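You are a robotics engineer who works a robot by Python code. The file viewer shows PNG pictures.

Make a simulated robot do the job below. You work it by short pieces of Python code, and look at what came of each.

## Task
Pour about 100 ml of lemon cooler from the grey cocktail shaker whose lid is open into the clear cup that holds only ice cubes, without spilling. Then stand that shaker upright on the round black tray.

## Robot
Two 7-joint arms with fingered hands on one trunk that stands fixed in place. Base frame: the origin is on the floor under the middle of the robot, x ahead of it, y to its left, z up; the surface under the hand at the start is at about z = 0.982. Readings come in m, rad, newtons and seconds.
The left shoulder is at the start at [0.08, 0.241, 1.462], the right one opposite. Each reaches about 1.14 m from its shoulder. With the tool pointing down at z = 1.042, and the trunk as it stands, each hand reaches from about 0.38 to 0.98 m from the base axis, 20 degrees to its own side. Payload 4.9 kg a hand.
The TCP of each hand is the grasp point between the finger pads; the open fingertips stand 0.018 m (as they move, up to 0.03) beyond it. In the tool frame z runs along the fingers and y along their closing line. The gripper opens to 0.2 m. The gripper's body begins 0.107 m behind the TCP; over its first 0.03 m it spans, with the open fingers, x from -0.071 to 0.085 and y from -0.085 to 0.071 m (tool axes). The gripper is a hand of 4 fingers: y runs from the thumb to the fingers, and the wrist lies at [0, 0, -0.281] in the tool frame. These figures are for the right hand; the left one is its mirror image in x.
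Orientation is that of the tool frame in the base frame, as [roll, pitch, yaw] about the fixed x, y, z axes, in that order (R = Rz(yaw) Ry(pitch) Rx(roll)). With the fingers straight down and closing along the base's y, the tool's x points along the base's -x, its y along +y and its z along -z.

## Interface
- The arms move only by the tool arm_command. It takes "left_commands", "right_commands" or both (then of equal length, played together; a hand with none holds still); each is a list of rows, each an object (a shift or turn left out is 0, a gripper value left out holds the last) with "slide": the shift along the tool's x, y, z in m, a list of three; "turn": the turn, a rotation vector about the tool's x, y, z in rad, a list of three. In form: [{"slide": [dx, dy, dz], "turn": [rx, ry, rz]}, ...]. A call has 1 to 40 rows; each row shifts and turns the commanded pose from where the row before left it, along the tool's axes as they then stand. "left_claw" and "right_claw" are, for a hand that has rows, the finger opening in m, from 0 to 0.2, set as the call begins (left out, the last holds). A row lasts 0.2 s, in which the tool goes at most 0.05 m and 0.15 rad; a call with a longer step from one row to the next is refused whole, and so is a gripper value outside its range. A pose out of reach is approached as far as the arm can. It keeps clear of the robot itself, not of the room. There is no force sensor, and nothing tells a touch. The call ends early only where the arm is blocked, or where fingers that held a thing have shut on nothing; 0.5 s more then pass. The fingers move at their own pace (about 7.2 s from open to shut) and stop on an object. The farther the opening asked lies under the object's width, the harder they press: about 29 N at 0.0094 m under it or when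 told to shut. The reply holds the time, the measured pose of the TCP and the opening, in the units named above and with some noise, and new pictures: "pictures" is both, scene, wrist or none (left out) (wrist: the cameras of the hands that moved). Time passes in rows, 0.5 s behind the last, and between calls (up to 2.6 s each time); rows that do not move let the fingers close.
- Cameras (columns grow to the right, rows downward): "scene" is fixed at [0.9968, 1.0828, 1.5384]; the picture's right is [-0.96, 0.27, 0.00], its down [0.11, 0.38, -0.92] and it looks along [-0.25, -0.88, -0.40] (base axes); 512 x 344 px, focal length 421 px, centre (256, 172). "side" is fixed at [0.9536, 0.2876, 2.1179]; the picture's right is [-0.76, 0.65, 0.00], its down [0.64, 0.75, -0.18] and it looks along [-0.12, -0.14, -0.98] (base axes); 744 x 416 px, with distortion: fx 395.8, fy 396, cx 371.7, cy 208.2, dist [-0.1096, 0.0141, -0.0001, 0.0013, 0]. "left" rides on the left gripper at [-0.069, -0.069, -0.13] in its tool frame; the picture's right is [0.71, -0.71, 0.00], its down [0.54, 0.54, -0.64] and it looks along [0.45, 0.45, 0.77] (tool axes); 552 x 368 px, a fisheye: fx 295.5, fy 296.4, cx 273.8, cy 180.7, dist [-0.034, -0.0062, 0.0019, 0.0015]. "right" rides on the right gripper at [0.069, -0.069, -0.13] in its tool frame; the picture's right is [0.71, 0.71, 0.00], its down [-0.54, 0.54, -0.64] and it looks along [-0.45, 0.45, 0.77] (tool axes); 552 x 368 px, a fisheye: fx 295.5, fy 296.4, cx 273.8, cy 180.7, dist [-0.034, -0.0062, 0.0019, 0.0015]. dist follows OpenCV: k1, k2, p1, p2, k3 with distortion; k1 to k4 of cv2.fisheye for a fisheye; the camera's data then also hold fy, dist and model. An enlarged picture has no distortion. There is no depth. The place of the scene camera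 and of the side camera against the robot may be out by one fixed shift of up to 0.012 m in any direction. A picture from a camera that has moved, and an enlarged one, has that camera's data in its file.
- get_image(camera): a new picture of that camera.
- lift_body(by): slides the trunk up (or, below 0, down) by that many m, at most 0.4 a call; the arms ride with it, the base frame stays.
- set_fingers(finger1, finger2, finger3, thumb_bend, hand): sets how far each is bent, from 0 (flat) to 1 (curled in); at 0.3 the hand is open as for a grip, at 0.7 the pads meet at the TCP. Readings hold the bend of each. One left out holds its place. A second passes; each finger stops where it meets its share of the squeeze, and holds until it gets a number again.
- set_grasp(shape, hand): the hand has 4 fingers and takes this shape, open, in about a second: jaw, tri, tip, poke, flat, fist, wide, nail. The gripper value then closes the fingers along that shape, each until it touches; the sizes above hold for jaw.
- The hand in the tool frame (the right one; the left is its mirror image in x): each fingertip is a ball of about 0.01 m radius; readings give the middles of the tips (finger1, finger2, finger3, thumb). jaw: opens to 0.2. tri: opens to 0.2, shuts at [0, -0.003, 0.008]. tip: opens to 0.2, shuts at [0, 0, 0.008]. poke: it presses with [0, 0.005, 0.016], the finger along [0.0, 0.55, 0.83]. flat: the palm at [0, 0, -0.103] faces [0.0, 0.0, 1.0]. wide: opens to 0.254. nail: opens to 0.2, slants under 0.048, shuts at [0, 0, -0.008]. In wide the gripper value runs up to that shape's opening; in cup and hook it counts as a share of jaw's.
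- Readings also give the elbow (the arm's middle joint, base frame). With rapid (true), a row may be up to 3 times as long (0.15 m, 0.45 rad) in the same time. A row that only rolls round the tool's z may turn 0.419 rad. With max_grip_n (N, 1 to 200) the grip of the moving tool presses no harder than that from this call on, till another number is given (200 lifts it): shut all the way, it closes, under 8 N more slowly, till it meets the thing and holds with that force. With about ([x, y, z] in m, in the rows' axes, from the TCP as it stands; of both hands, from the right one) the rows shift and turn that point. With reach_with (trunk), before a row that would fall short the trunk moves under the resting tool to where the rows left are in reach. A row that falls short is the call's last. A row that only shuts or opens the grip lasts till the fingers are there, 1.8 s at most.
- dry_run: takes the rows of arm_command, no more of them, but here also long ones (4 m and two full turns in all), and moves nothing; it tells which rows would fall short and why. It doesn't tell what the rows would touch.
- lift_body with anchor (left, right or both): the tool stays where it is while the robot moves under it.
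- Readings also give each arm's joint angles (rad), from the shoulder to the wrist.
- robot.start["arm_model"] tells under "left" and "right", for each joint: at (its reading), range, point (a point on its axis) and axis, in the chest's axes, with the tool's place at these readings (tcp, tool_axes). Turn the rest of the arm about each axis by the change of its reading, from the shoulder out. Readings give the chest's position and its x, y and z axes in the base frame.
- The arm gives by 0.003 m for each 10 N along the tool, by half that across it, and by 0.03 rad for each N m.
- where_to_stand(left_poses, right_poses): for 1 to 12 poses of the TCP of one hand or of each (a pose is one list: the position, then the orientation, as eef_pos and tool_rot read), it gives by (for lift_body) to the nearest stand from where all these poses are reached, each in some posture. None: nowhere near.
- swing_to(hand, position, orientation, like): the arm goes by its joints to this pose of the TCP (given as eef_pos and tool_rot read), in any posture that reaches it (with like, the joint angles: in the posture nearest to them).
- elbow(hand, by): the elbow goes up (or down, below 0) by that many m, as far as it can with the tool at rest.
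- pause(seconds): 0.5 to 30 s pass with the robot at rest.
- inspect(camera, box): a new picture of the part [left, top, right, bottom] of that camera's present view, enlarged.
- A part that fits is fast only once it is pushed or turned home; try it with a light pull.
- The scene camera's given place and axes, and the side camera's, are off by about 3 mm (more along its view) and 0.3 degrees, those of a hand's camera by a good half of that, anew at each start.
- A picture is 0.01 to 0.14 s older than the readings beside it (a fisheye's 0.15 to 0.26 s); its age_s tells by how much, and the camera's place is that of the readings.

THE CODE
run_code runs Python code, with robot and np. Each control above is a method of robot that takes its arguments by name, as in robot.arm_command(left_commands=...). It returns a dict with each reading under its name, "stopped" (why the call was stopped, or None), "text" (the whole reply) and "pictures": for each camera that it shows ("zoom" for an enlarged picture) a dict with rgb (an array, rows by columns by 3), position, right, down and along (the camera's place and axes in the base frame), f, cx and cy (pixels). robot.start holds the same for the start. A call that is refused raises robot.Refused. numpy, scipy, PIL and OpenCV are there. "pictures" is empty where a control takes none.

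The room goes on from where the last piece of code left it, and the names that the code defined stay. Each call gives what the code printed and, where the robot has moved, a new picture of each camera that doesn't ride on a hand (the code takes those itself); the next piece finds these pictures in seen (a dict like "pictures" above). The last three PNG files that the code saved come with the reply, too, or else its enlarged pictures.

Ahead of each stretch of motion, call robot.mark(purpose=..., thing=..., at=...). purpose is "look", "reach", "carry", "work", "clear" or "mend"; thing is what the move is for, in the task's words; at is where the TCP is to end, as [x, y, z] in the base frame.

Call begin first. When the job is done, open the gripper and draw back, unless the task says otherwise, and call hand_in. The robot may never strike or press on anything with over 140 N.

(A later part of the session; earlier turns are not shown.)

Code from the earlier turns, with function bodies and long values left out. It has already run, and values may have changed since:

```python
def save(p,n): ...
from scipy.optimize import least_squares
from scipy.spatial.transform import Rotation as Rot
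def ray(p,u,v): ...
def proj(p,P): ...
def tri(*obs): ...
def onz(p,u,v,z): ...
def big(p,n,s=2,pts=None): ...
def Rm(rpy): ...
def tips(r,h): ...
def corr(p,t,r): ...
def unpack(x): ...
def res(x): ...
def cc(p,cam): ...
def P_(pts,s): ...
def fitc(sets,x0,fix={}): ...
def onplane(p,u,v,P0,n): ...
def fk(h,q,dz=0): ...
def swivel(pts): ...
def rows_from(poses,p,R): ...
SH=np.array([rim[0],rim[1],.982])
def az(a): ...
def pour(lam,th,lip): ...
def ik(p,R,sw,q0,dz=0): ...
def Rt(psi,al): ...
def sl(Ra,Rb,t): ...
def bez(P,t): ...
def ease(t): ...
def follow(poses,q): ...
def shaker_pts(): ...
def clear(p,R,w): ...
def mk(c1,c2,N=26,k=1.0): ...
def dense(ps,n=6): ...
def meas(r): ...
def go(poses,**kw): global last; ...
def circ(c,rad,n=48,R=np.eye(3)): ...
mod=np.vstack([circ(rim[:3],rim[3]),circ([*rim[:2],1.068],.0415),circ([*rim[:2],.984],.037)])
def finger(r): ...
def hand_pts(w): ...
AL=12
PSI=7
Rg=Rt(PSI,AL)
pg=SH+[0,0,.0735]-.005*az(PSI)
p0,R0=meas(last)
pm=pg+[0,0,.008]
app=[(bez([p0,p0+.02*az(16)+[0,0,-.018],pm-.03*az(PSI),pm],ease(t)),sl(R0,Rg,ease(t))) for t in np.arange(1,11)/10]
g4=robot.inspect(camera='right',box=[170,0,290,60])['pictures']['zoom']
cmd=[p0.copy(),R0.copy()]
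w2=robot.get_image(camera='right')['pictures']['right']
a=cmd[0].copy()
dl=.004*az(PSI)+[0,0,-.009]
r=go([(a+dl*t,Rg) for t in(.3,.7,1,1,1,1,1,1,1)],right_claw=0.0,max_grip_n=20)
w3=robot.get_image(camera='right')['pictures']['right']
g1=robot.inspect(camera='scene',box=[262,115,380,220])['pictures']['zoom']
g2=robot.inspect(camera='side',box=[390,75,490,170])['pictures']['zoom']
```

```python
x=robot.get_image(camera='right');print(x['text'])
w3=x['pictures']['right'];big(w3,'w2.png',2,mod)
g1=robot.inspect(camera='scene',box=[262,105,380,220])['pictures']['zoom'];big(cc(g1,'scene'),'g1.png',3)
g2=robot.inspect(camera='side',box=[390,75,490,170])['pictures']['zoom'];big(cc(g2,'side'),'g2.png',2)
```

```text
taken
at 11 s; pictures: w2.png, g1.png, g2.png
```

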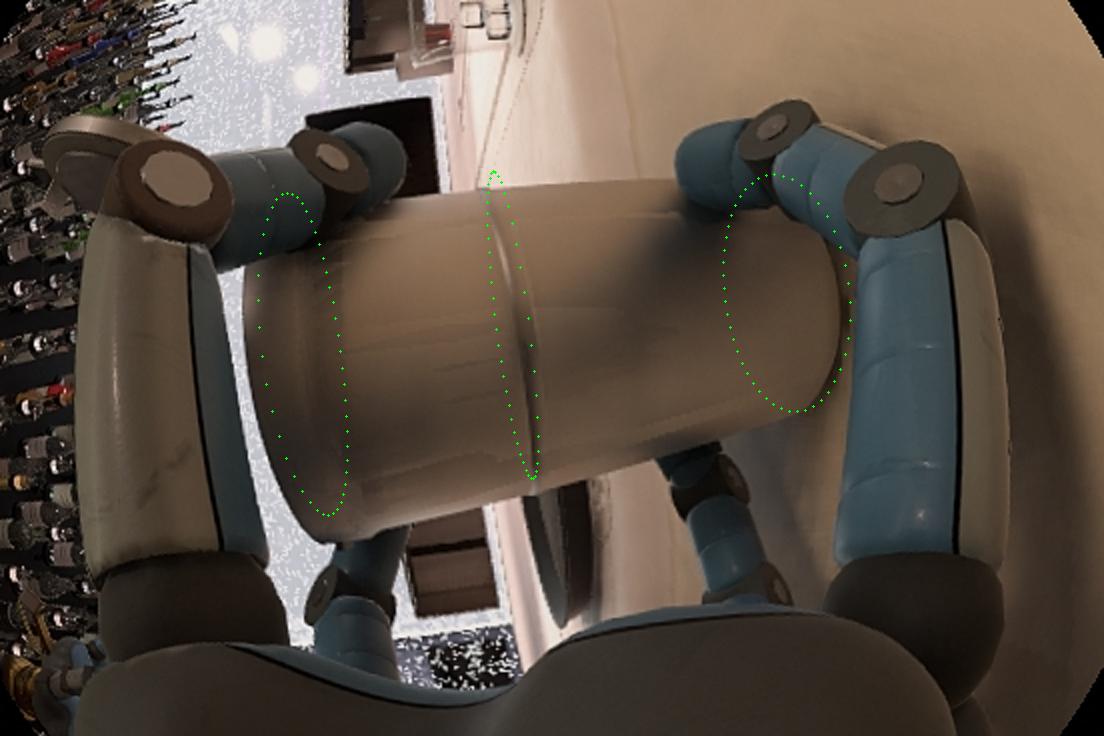

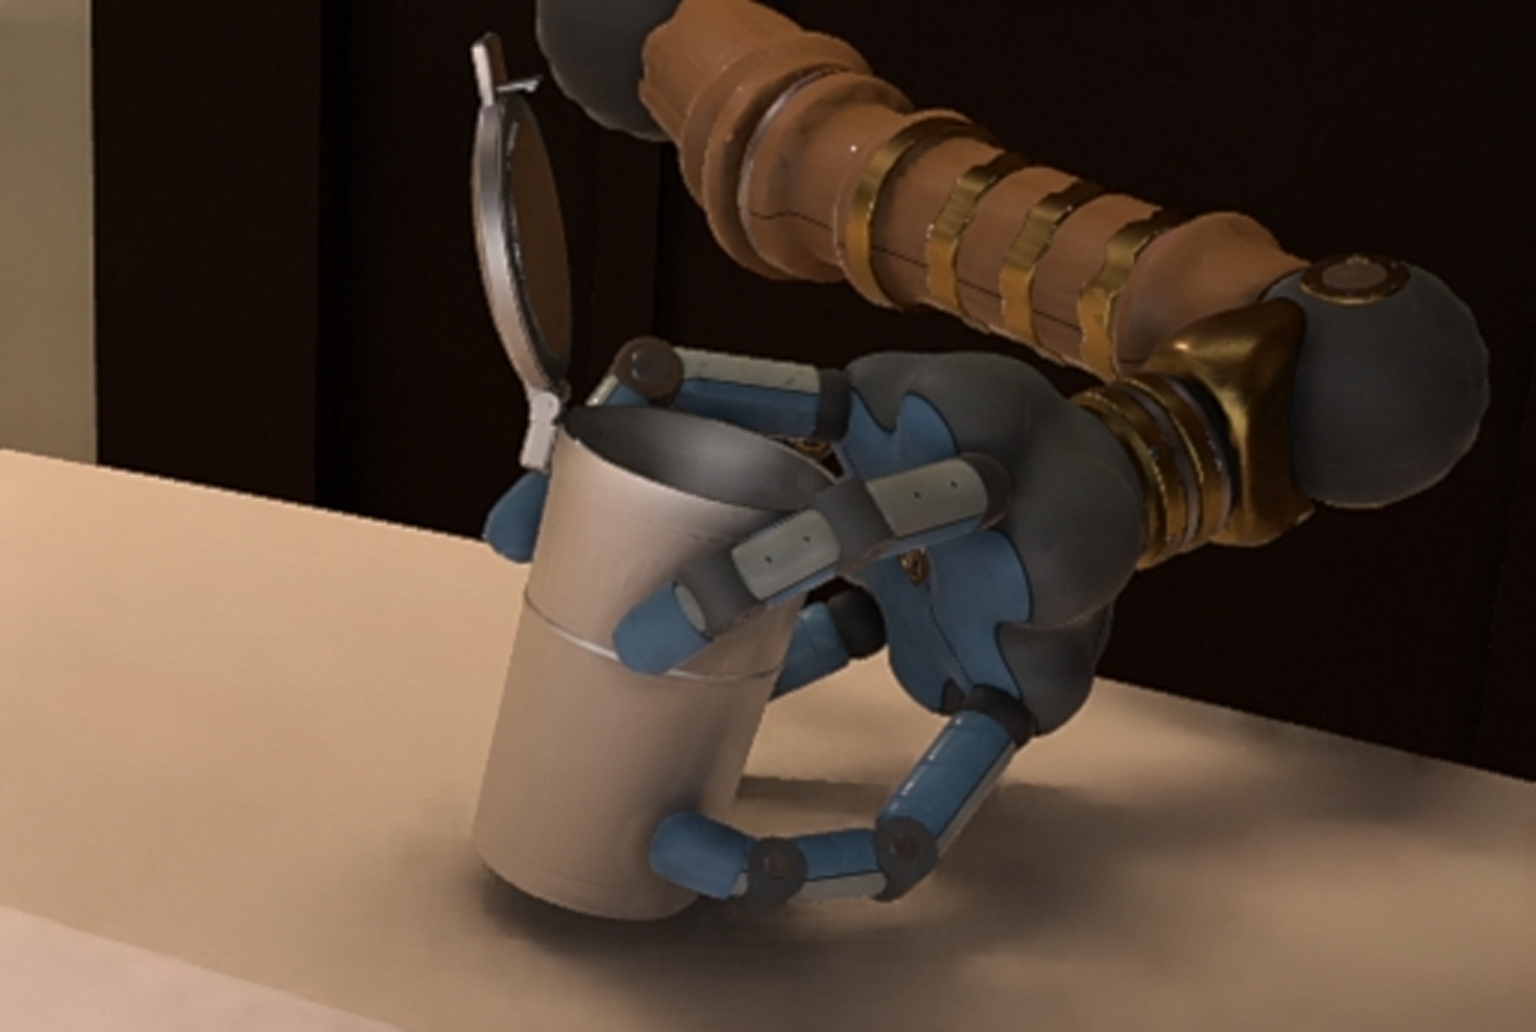

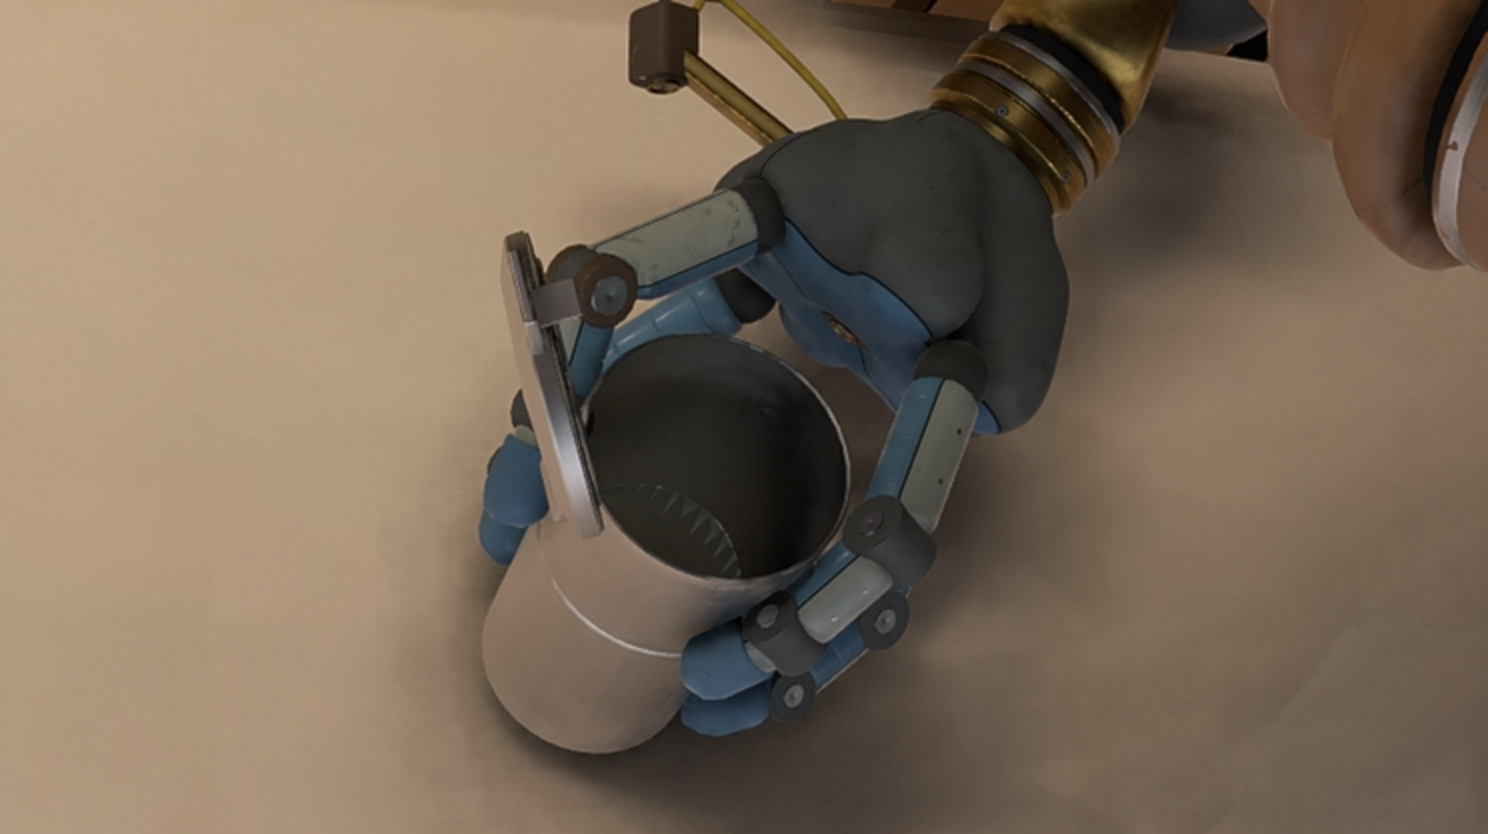

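```python
G1,G2=cc(g1,'scene'),cc(g2,'side')
def frame(x): return x[:3],Rot.from_rotvec([x[3],x[4],0]).as_matrix()
GEO={'rim':(.1408,.0437),'band':(.086,.0413),'bot':(.002,.0367)}
def ringres(cam,uv,o,R,h,rad):
    C=circ(o+R[:,2]*h,rad,720,R)-cam['position'];out=[]
    for u,v in uv:
        d=ray(cam,u,v);e=C-np.outer(C@d,d);n=np.linalg.norm(e,axis=1);i=n.argmin()
        t=e[(i+1)%720]-e[i-1];t/=np.linalg.norm(t)+1e-12;nn=np.cross(t,d);out.append(e[i]@nn)
    return out
def wallres(cam,uv,o,R):
    out=[];a=R[:,2]
    for u,v in uv:
        d=ray(cam,u,v);n=np.cross(d,a);n/=np.linalg.norm(n)
        s,h,dist=np.linalg.solve(np.stack([d,-a,n],1),o-cam['position'])
        out.append(abs(dist)-(.0368+(.0427-.0368)*h/.126))
    return out
def fitpose(O,o0,R0):
    def r(x):
        o=o0+x[:3];R=R0@Rot.from_rotvec([x[3],x[4],0]).as_matrix();e=[]
        for cam,k,uv in O: e+= wallres(cam,uv,o,R) if k=='wall' else ringres(cam,uv,o,R,*GEO[k])
        return np.array(e)*1000
    s=least_squares(r,np.zeros(5),diff_step=None,x_scale=[.001]*3+[.01]*2,loss='soft_l1');x=s.x
    return o0+x[:3],R0@Rot.from_rotvec([x[3],x[4],0]).as_matrix(),s.fun
Of=[(G1,'rim',P_([(566,418),(640,404),(720,415),(790,442),(610,462),(690,495),(770,511)],3)),(G1,'band',P_([(526,598),(570,634),(610,654),(700,677),(760,676)],3)),(G1,'bot',P_([(478,860),(530,898),(620,919),(680,910)],3)),(G1,'wall',P_([(548,500),(503,700),(480,810),(760,725),(742,785)],3)),
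(G2,'rim',P_([(690,334),(770,352),(830,410),(851,480),(820,553),(730,579),(650,555),(620,364)],2)),(G2,'band',P_([(555,580),(600,630),(670,654)],2)),(G2,'bot',P_([(482,655),(520,725),(595,753),(660,730)],2))]
Ow=[(w3,'rim',P_([(244,300),(252,380),(275,470),(305,530)],2)),(w3,'band',P_([(484,192),(510,280),(525,380),(533,480)],2)),(w3,'bot',P_([(830,255),(841,320),(825,385),(795,411)],2)),(w3,'wall',P_([(420,195),(560,183),(660,179),(450,514),(600,476),(740,431)],2))]
Ri=Rot.from_rotvec(-az(PSI+90)*np.radians(10)).as_matrix()
ph,Rh=meas(last)
for O in(Of,Ow,Of+Ow):
    o,R,e=fitpose(O,SH+[0,0,.006],Ri);print(o,R[:,2],np.degrees(np.arccos(R[2,2])),e.round(1))
print('tips in shaker',(tips(last,'right')-o)@R@Rot.from_euler('z',PSI,degrees=True).as_matrix())
print('tcp',(ph-o)@R,'pitch',np.degrees(np.arcsin(-Rh[:,2]@R[:,2])))
tab=tri((G1,*P_((484,40),3)),(G2,*P_((518,286),2)));print(tab,(tab[0]-o)@R)
print(fitpose([(w2,'rim',P_([(296,270),(305,370),(330,465)],2)),(w2,'band',P_([(528,172),(552,270),(563,370),(562,462)],2)),(w2,'bot',P_([(835,205),(855,290),(845,365),(815,400)],2)),(w2,'wall',P_([(450,173),(620,167),(720,170),(450,482),(630,446),(740,417)],2))],SH,np.eye(3)))
```

```text
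[0.5932 0.1048 0.9901] [-0.229   0.0159  0.9733] 13.267667046762657 [ 0.1 -0.   1.5  1.1 -0.1  0.2  0.1  1.1  0.4  0.7  0.5 -0.2  1.7  2.   0.4 -1.6  0.2  0.2 -0.3 -1.   0.1 -0.2  0.2 -0.2 -0.1 -0.  -1.4 -0.3 -1.4
 -0.9 -0.7 -0.8 -0.5 -0.1 -0.1  0.7]
[0.588  0.1071 0.9856] [-0.0539  0.0034  0.9985] 3.094169638529061 [-0.   0.3  0.2 -0.1  0.3  0.1 -0.5 -0.5  0.   0.2 -0.2 -0.3  0.1  0.  -0.1  0.2  0.6 -0.1]
[0.5926 0.1049 0.9889] [-0.2241  0.0046  0.9746] 12.952404526572385 [ -0.3   1.    2.4   1.8  -0.8  -0.    0.1   0.5  -0.2   0.3   0.3  -0.3   1.4   1.4  -0.2  -2.3  -0.1   0.5   0.3  -1.2  -0.3  -0.7   0.3   0.4
   1.    1.4  -0.7  -0.4  -2.6  -1.4  -0.8  -0.3  -0.3   0.    0.    0.5   2.9   1.9   1.2   2.    4.4  -1.5  -5.2  -3.8  -0.1   0.4   2.6   5.
   4.6   1.4  -1.3 -11.   -4.8   1.1]
tips in shaker [[-0.0014 -0.043   0.031 ]
 [-0.0008  0.046   0.0328]
 [ 0.0278  0.0418  0.0969]
 [ 0.0307 -0.0396  0.0978]]
tcp [0.0081 0.0017 0.0663] pitch 24.916202551248503
(array([0.6173, 0.0571, 1.2473]), [np.float64(0.0005851612835736633), np.float64(0.0005851612835736676)]) [ 0.0821 -0.0487  0.246 ]
(array([0.5888, 0.1052, 0.9827]), array([[ 1.    ,  0.    ,  0.0021],
       [ 0.    ,  1.    , -0.0009],
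       [-0.0021,  0.0009,  1.    ]]), array([-0.0023,  0.1286, -0.0815,  0.4517, -0.2448, -0.3374,  0.854 ,  0.8912, -0.9909, -0.4376,  0.5452,  0.0634,  0.1236, -0.1496, -0.0417,
        0.3097, -0.4248]))
at 11 s; pictures: none, as the robot has not moved
```

```python
print(w3['age_s'],g1['age_s'],g2['age_s'],w3['position'],ph+Rh@[.069,-.069,-.13])
oF,RF,_=fitpose(Of,SH+[0,0,.006],Ri);oW,RW,_=fitpose(Ow,SH+[0,0,.006],Ri)
def model(o,R): return np.vstack([circ(o+R[:,2]*h,rad,48,R) for h,rad in GEO.values()])
def balls(cam,T):
    out=[]
    for c in T:
        d=c-cam['position'];d/=np.linalg.norm(d);a=np.cross(d,[0,0,1]);a/=np.linalg.norm(a);out.append(circ(c,.01,24,np.stack([a,np.cross(d,a),d],1)))
    return np.vstack(out)
w4=robot.get_image(camera='right')['pictures']['right']
big(w4,'w2.png',2,np.vstack([model(oF,RF),balls(w4,tips(last,'right'))]))
big(G1,'g1.png',3,np.vstack([model(oF,RF),balls(G1,tips(last,'right'))]))
big(G2,'g2.png',2,np.vstack([model(oF,RF),balls(G2,tips(last,'right'))]))
print((tips(last,'right')-oW)@RW@Rot.from_euler('z',PSI,degrees=True).as_matrix())
print(robot.dry_run(right_commands=[{'slide':[0,0,0]}])['text'],tips(last,'right'))
```

```text
0.211 0.048 0.041 [ 0.4722 -0.0049  1.0839] [ 0.4719 -0.006   1.0824]
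[[-0.0024 -0.0451  0.0343]
 [-0.0018  0.044   0.0342]
 [ 0.0156  0.0411  0.1023]
 [ 0.0179 -0.0401  0.1054]]
every row is in reach
right fingertips at the last pose, as now bent (base frame): [[0.59, 0.062, 1.019], [0.58, 0.149, 1.019], [0.593, 0.149, 1.088], [0.604, 0.069, 1.091]] [[0.5892 0.0622 1.0202]
 [0.5791 0.1506 1.0193]
 [0.593  0.1501 1.0882]
 [0.605  0.0697 1.0923]]
at 11 s; pictures: scene, side, w2.png, g1.png, g2.png
```

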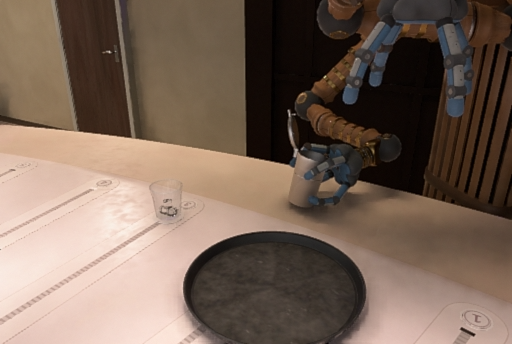

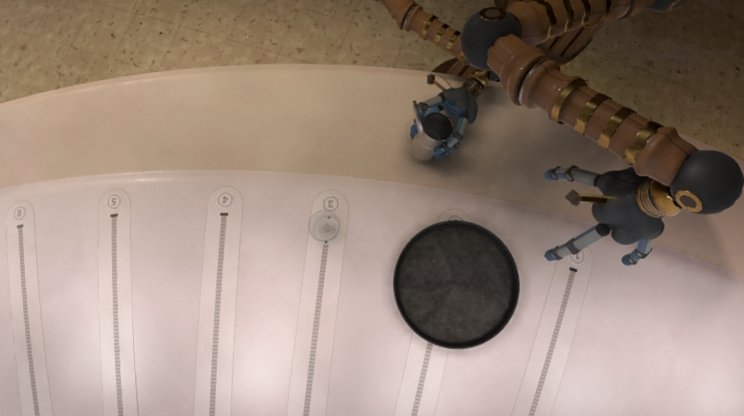

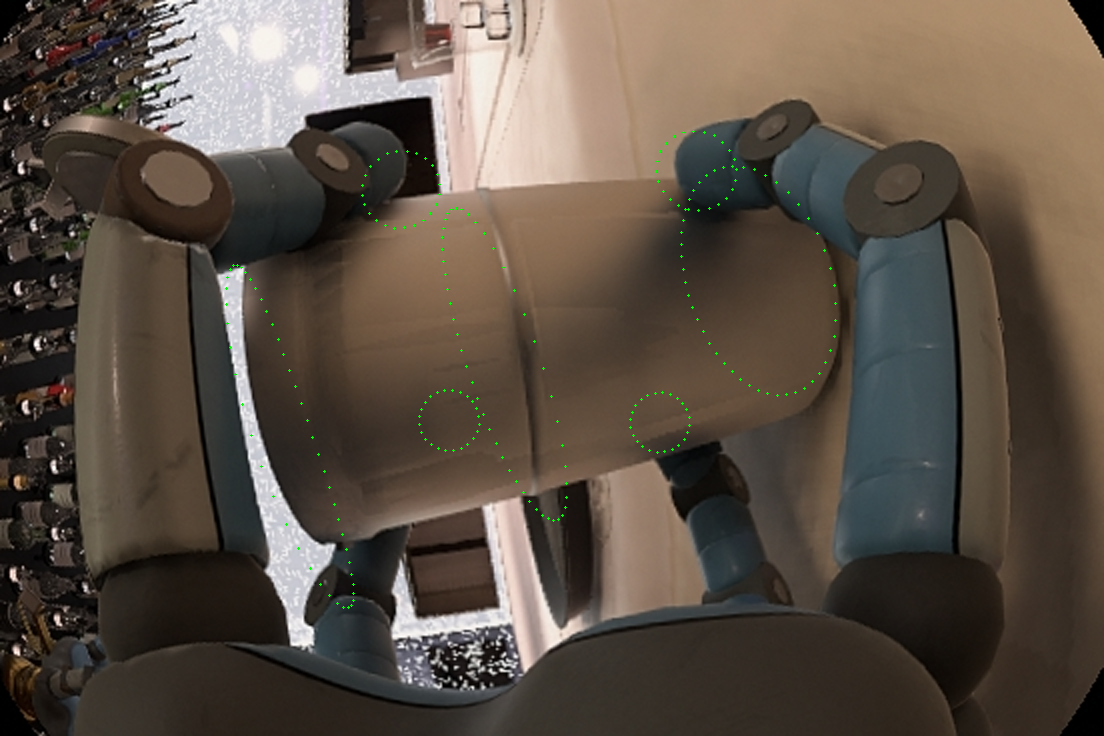

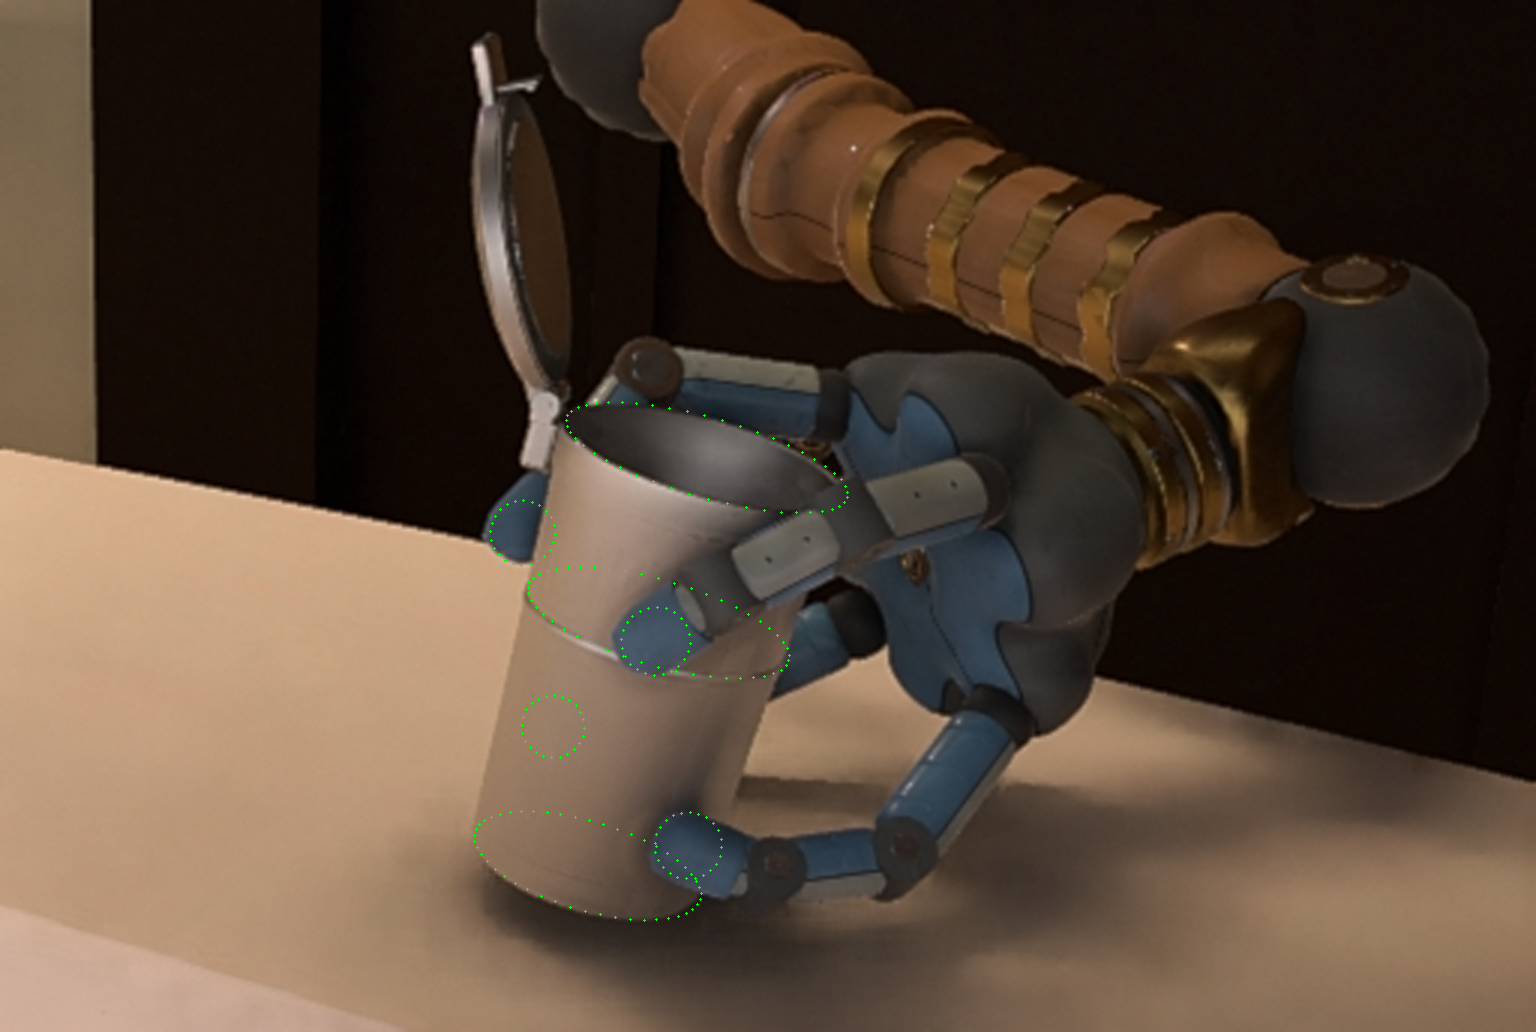

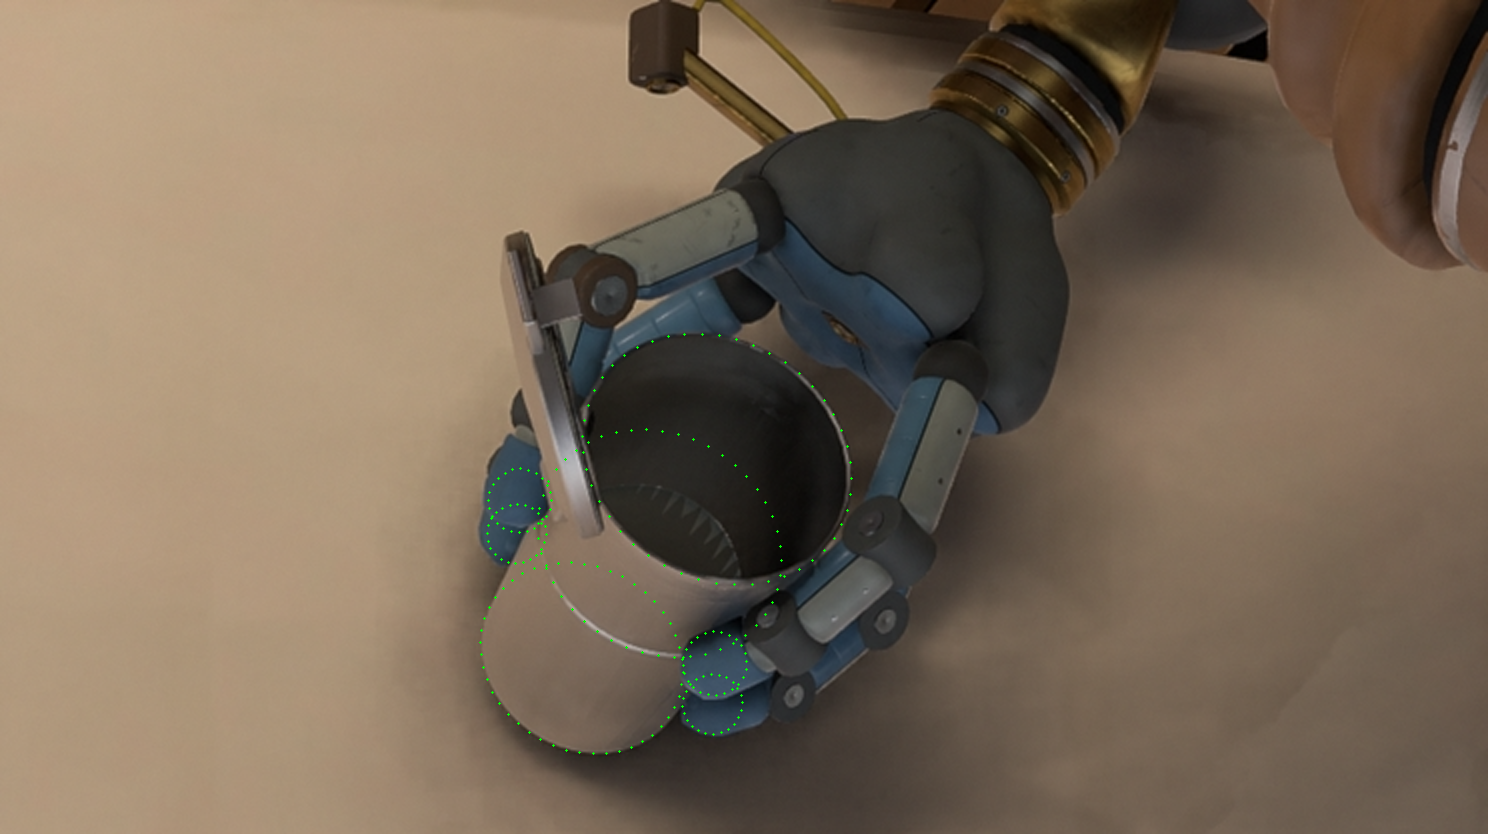

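```python
AL=2
Rg2=Rt(PSI,AL);a=cmd[0].copy();b=a+[0,0,.0095]
robot.mark(purpose='mend',thing='grey cocktail shaker',at=[float(v) for v in b])
ts=[0.02,0.04,0.08,.15,.3,.5,.7,.87,.97,1,1]
r=go([(a+(b-a)*t,sl(Rg,Rg2,max(0,(t-.08)/.92))) for t in ts],right_claw=0.146)
print(tips(r,'right')-SH)
w3=robot.get_image(camera='right')['pictures']['right'];big(w3,'w2.png',2,mod)
g1=robot.inspect(camera='scene',box=[262,105,380,220])['pictures']['zoom'];big(cc(g1,'scene'),'g1.png',3,mod)
g2=robot.inspect(camera='side',box=[390,75,490,170])['pictures']['zoom'];big(cc(g2,'side'),'g2.png',2,mod)
```

```text
stopped None t 14.1 pos [0.5847 0.1065 1.0634] err mm [-1.6  1.2 -0.6] rot err deg [-0.07  0.27  0.25]
clock: 14.1
right_eef_pos: [0.5847, 0.1065, 1.0634]
right_tool_rot: [-1.627, 0.784, -1.484]
right_grip_width: 0.1468
right_shape: jaw
right_bend: [0.41, 0.41, 0.41, 0.4]
right_fingertips: [[0.083, 0.0003, 0.0084], [-0.0013, 0.0819, 0.0079], [-0.0836, -0.0012, 0.0078], [0.0007, -0.0833, 0.0078]]
right_joint angles: [0.389, 0.841, -2.122, 1.977, -0.829, -1.716, -0.682]
right_elbow: [0.3879, -0.3307, 1.1458]
right joints allow a turn about the tool's z of: [4.014, -2.793]
trunk travel left (down, up): [-0.48, 0.36]
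chest position: [0.0054, 0.0013, 1.4614]
chest axes: [[1.0, 0.0, -0.0044], [0.0, 1.0, -0.0006], [0.0044, 0.0006, 1.0]]
[[ 0.0108 -0.0562  0.0222]
 [-0.0044  0.0601  0.0241]
 [ 0.0001  0.0602  0.141 ]
 [ 0.0149 -0.0566  0.1395]]
at 14 s; pictures: scene, side, w2.png, g1.png, g2.png
```

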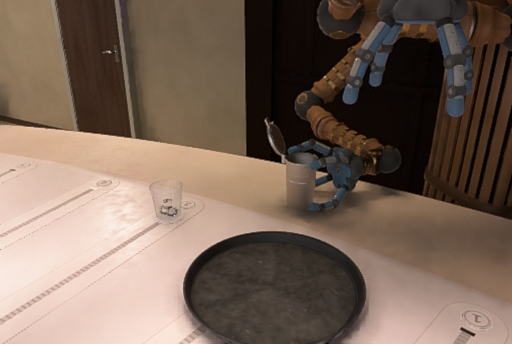

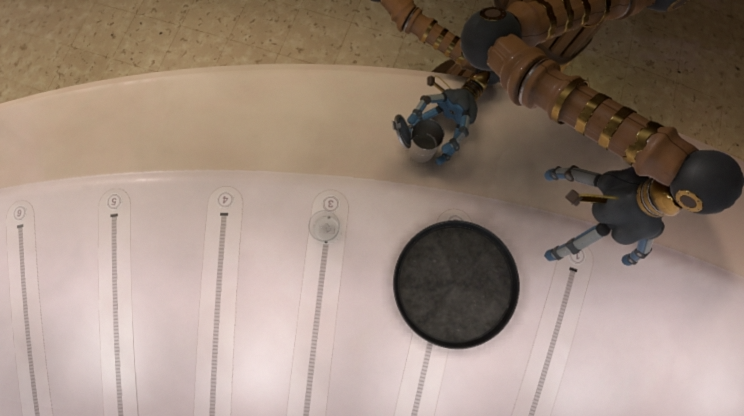

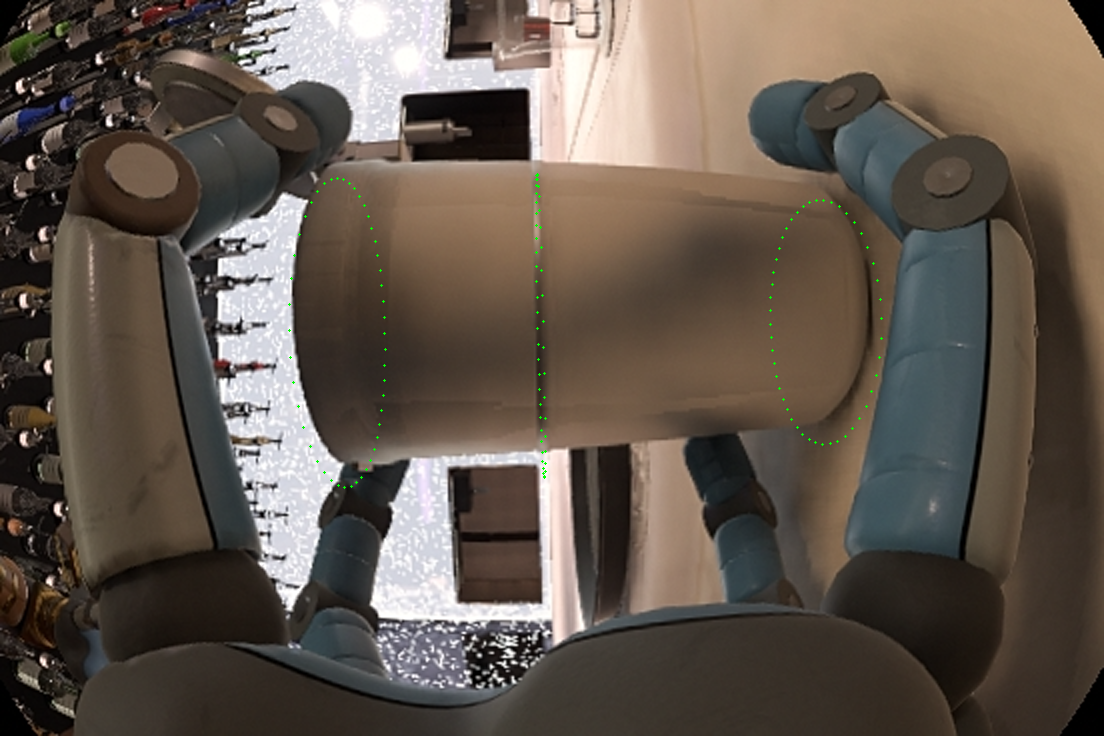

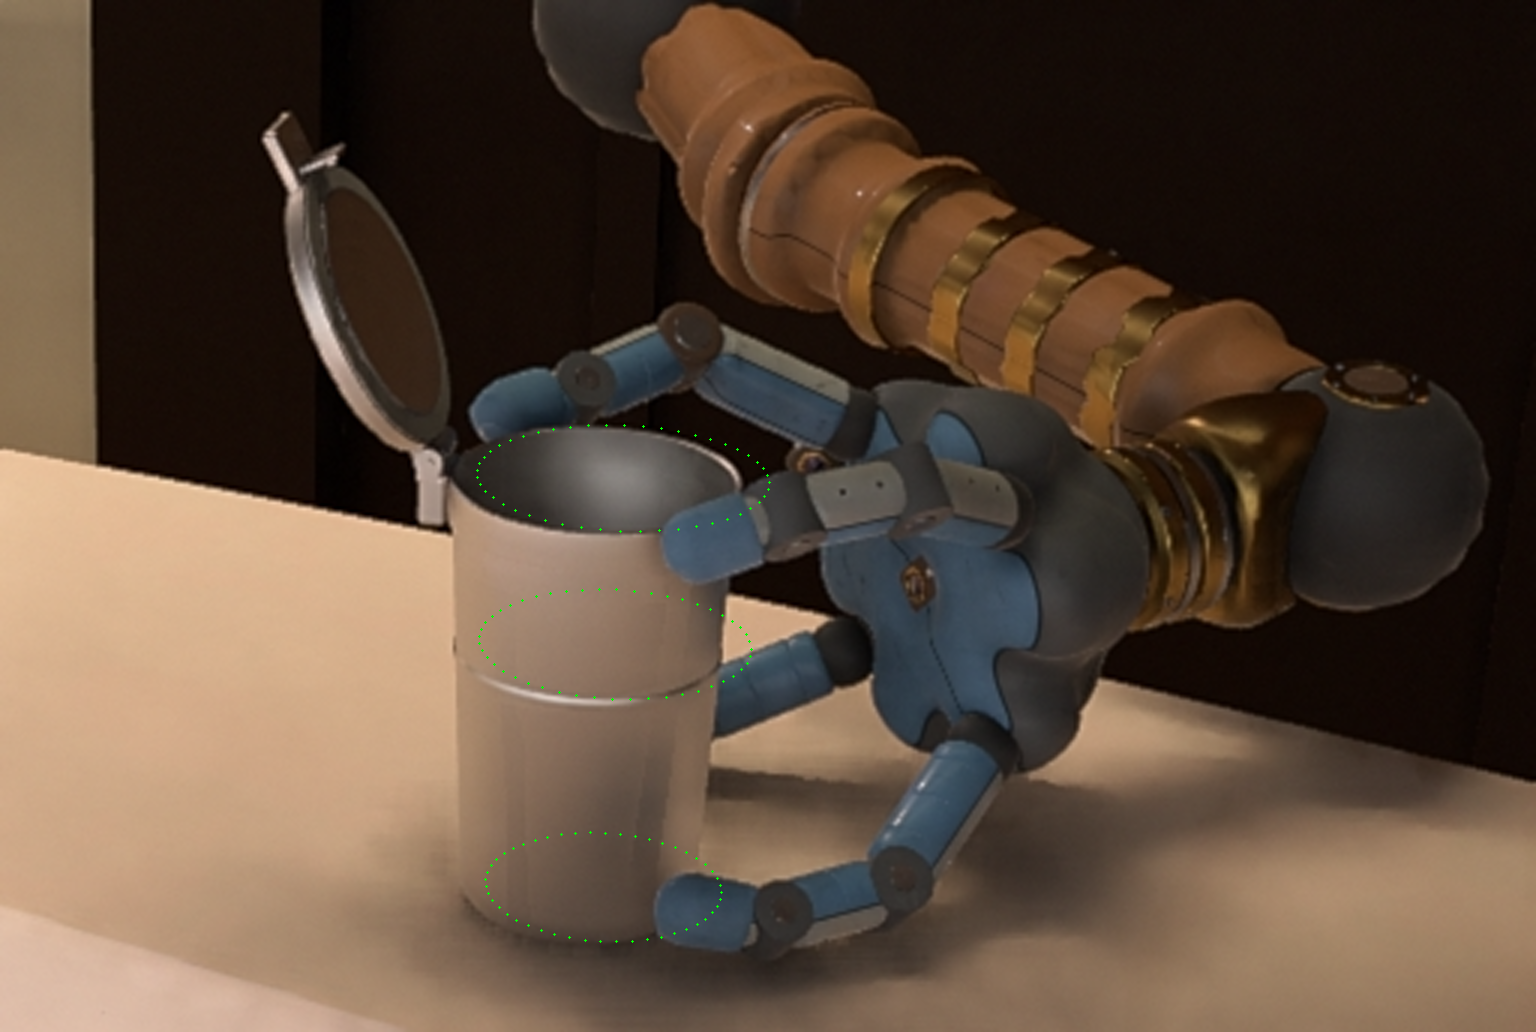

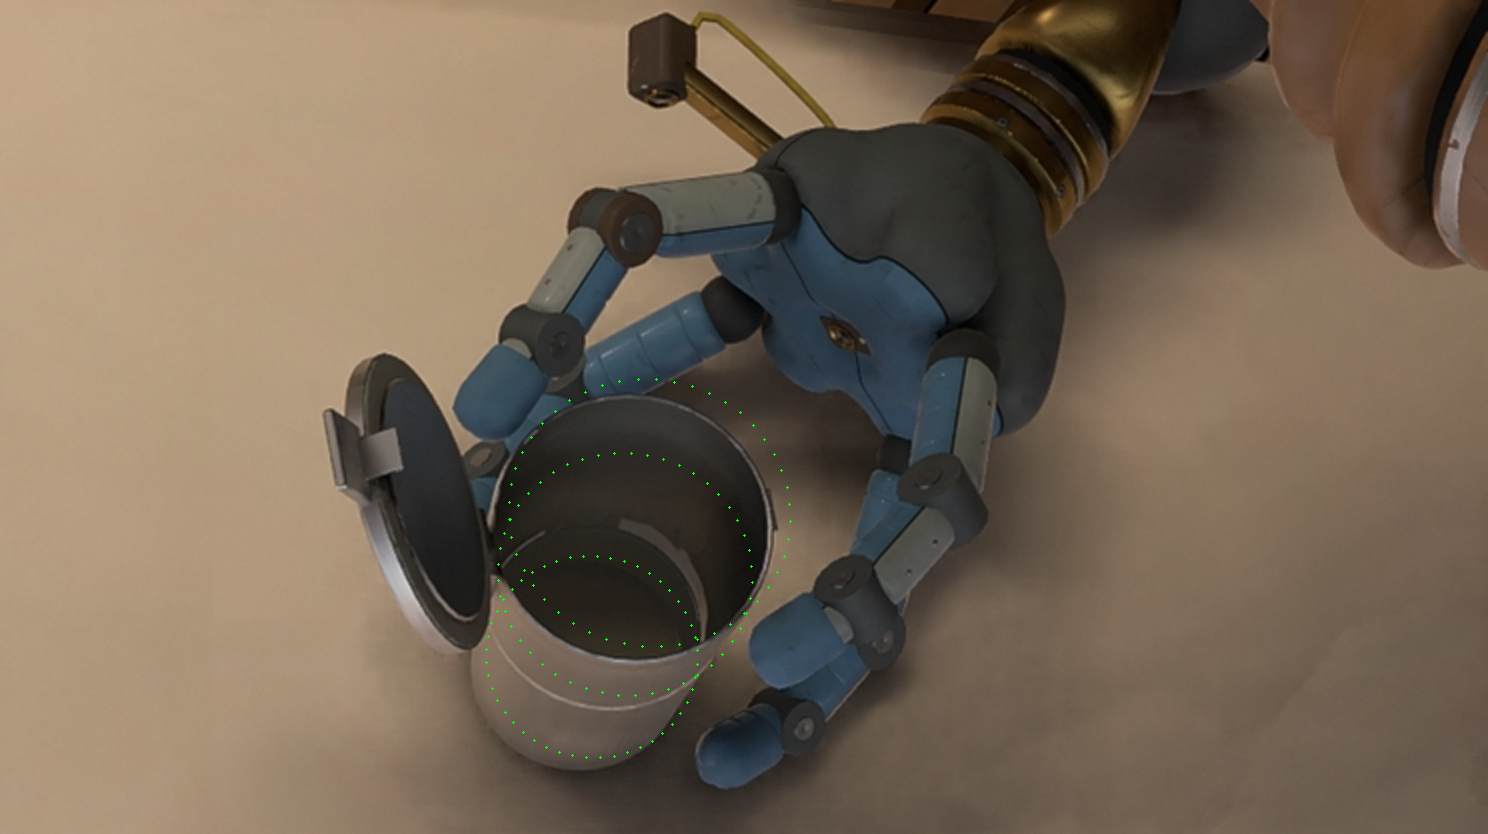

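```python
G1,G2=cc(g1,'scene'),cc(g2,'side')
Ow=[(w3,'rim',P_([(310,192),(296,260),(294,320),(303,400),(325,450)],2)),(w3,'band',P_([(537,180),(540,300),(542,420)],2)),(w3,'bot',P_([(845,205),(868,290),(860,365),(830,414)],2)),(w3,'wall',P_([(450,160),(620,165),(740,175),(450,456),(640,442),(770,430)],2))]
Of=[(G1,'rim',P_([(452,478),(590,427),(690,442),(738,475),(500,514),(600,533),(650,532)],3)),(G1,'band',P_([(480,680),(540,698),(600,702),(680,690)],3)),(G1,'bot',P_([(470,905),(520,934),(590,942),(640,936)],3)),(G1,'wall',P_([(453,560),(457,800),(726,600),(707,790)],3)),
(G2,'rim',P_([(630,394),(773,535),(640,660),(491,520),(540,424),(730,432),(745,607),(540,620)],2)),(G2,'bot',P_([(474,695),(510,748),(580,770),(645,750)],2))]
for O in(Of,Ow,Of+Ow):
    o,R,e=fitpose(O,SH+[.008,0,0],np.eye(3));print(o,R[:,2],np.degrees(np.arccos(R[2,2])),e.round(1))
    print((tips(last,'right')-o)@R@Rot.from_euler('z',PSI,degrees=True).as_matrix())
```

```text
[0.5958 0.1053 0.9822] [-0.0044  0.0009  1.    ] 0.2554278163475615 [ 0.1 -0.1  0.1 -0.9 -0.3  0.1  0.2  1.7  0.9  0.3 -0.2 -0.1  0.1 -0.6 -0.6  0.5  0.6 -1.2 -0.3 -0.1  0.6 -0.4 -0.4 -0.3  0.8 -0.2 -1.8 -0.5 -0.4
 -0.4  1.2]
[[-0.0045 -0.056   0.022 ]
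 [-0.0054  0.0613  0.024 ]
 [-0.0003  0.0607  0.1408]
 [ 0.0001 -0.057   0.1392]]
[0.595  0.1049 0.9828] [-0.0086 -0.009   0.9999] 0.712834938708847 [-0.   0.3  0.2 -0.5 -0.3  0.2 -0.1  0.1  0.8 -0.1 -0.2 -0.5 -0.3 -0.3  0.  -0.4 -0.1  0.6]
[[-0.0035 -0.0555  0.0219]
 [-0.0044  0.0618  0.0228]
 [ 0.0013  0.0623  0.1396]
 [ 0.0017 -0.0554  0.1391]]
[0.5955 0.105  0.9824] [-0.0024  0.0028  1.    ] 0.20933447474817277 [ 0.1 -0.3 -0.2 -1.  -0.3  0.1  0.3  1.8  1.   0.4 -0.1  0.2  0.3 -0.3 -0.4  0.5  0.7 -1.2 -0.3 -0.2  0.6 -0.3 -0.5 -0.5  0.7 -0.2 -1.8 -0.4 -0.
  0.   1.5 -1.  -0.5 -0.6 -1.3 -1.3  0.3  0.  -0.1  0.9  0.2  0.  -0.3  0.3  0.   0.  -0.1  0.2  0.9]
[[-0.0042 -0.0557  0.0217]
 [-0.0051  0.0616  0.0239]
 [-0.0003  0.0608  0.1408]
 [ 0.0001 -0.0569  0.1389]]
at 14 s; pictures: none, as the robot has not moved
```

```python
SH=np.array([.5955,.105,.9824]);mod=model(SH,np.eye(3))
a=cmd[0].copy();dl=.0025*az(PSI)-.003*az(PSI+90)+[0,0,-.0035]
robot.mark(purpose='reach',thing='grey cocktail shaker',at=[float(v) for v in a+dl])
r=go([(a+dl*t,Rg2) for t in(.6,1,1,1,1,1,1,1,1,1,1)],right_claw=0.0,max_grip_n=14)
print((tips(r,'right')-SH)@Rot.from_euler('z',PSI,degrees=True).as_matrix())
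w3=robot.get_image(camera='right')['pictures']['right'];big(w3,'w2.png',2,np.vstack([mod,balls(w3,tips(last,'right'))]))
g1=robot.inspect(camera='scene',box=[262,105,380,220])['pictures']['zoom'];big(cc(g1,'scene'),'g1.png',3,mod)
g2=robot.inspect(camera='side',box=[390,75,490,170])['pictures']['zoom'];big(cc(g2,'side'),'g2.png',2,mod)
```

```text
stopped None t 16.8 pos [0.5888 0.1034 1.0608] err mm [-0.4  0.7  0.3] rot err deg [0.15 0.37 0.27]
clock: 16.8
right_eef_pos: [0.5888, 0.1034, 1.0608]
right_tool_rot: [-1.629, 0.788, -1.485]
right_grip_width: 0.1099
right_shape: jaw
right_bend: [0.51, 0.49, 0.46, 0.47]
right_fingertips: [[0.0567, -0.004, 0.0073], [-0.0033, 0.0636, 0.0079], [-0.0686, 0.0038, 0.0079], [-0.0004, -0.0661, 0.0078]]
right_joint angles: [0.398, 0.843, -2.128, 1.972, -0.829, -1.709, -0.674]
right_elbow: [0.3872, -0.3323, 1.1481]
right joints allow a turn about the tool's z of: [4.014, -2.793]
trunk travel left (down, up): [-0.48, 0.36]
chest position: [0.0057, 0.0013, 1.4614]
chest axes: [[1.0, 0.0, -0.0046], [0.0, 1.0, -0.0005], [0.0046, 0.0005, 1.0]]
[[-0.0009 -0.0435  0.0407]
 [-0.0009  0.0467  0.0356]
 [ 0.0027  0.0503  0.124 ]
 [ 0.0031 -0.0473  0.1249]]
at 17 s; pictures: scene, side, w2.png, g1.png, g2.png
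```

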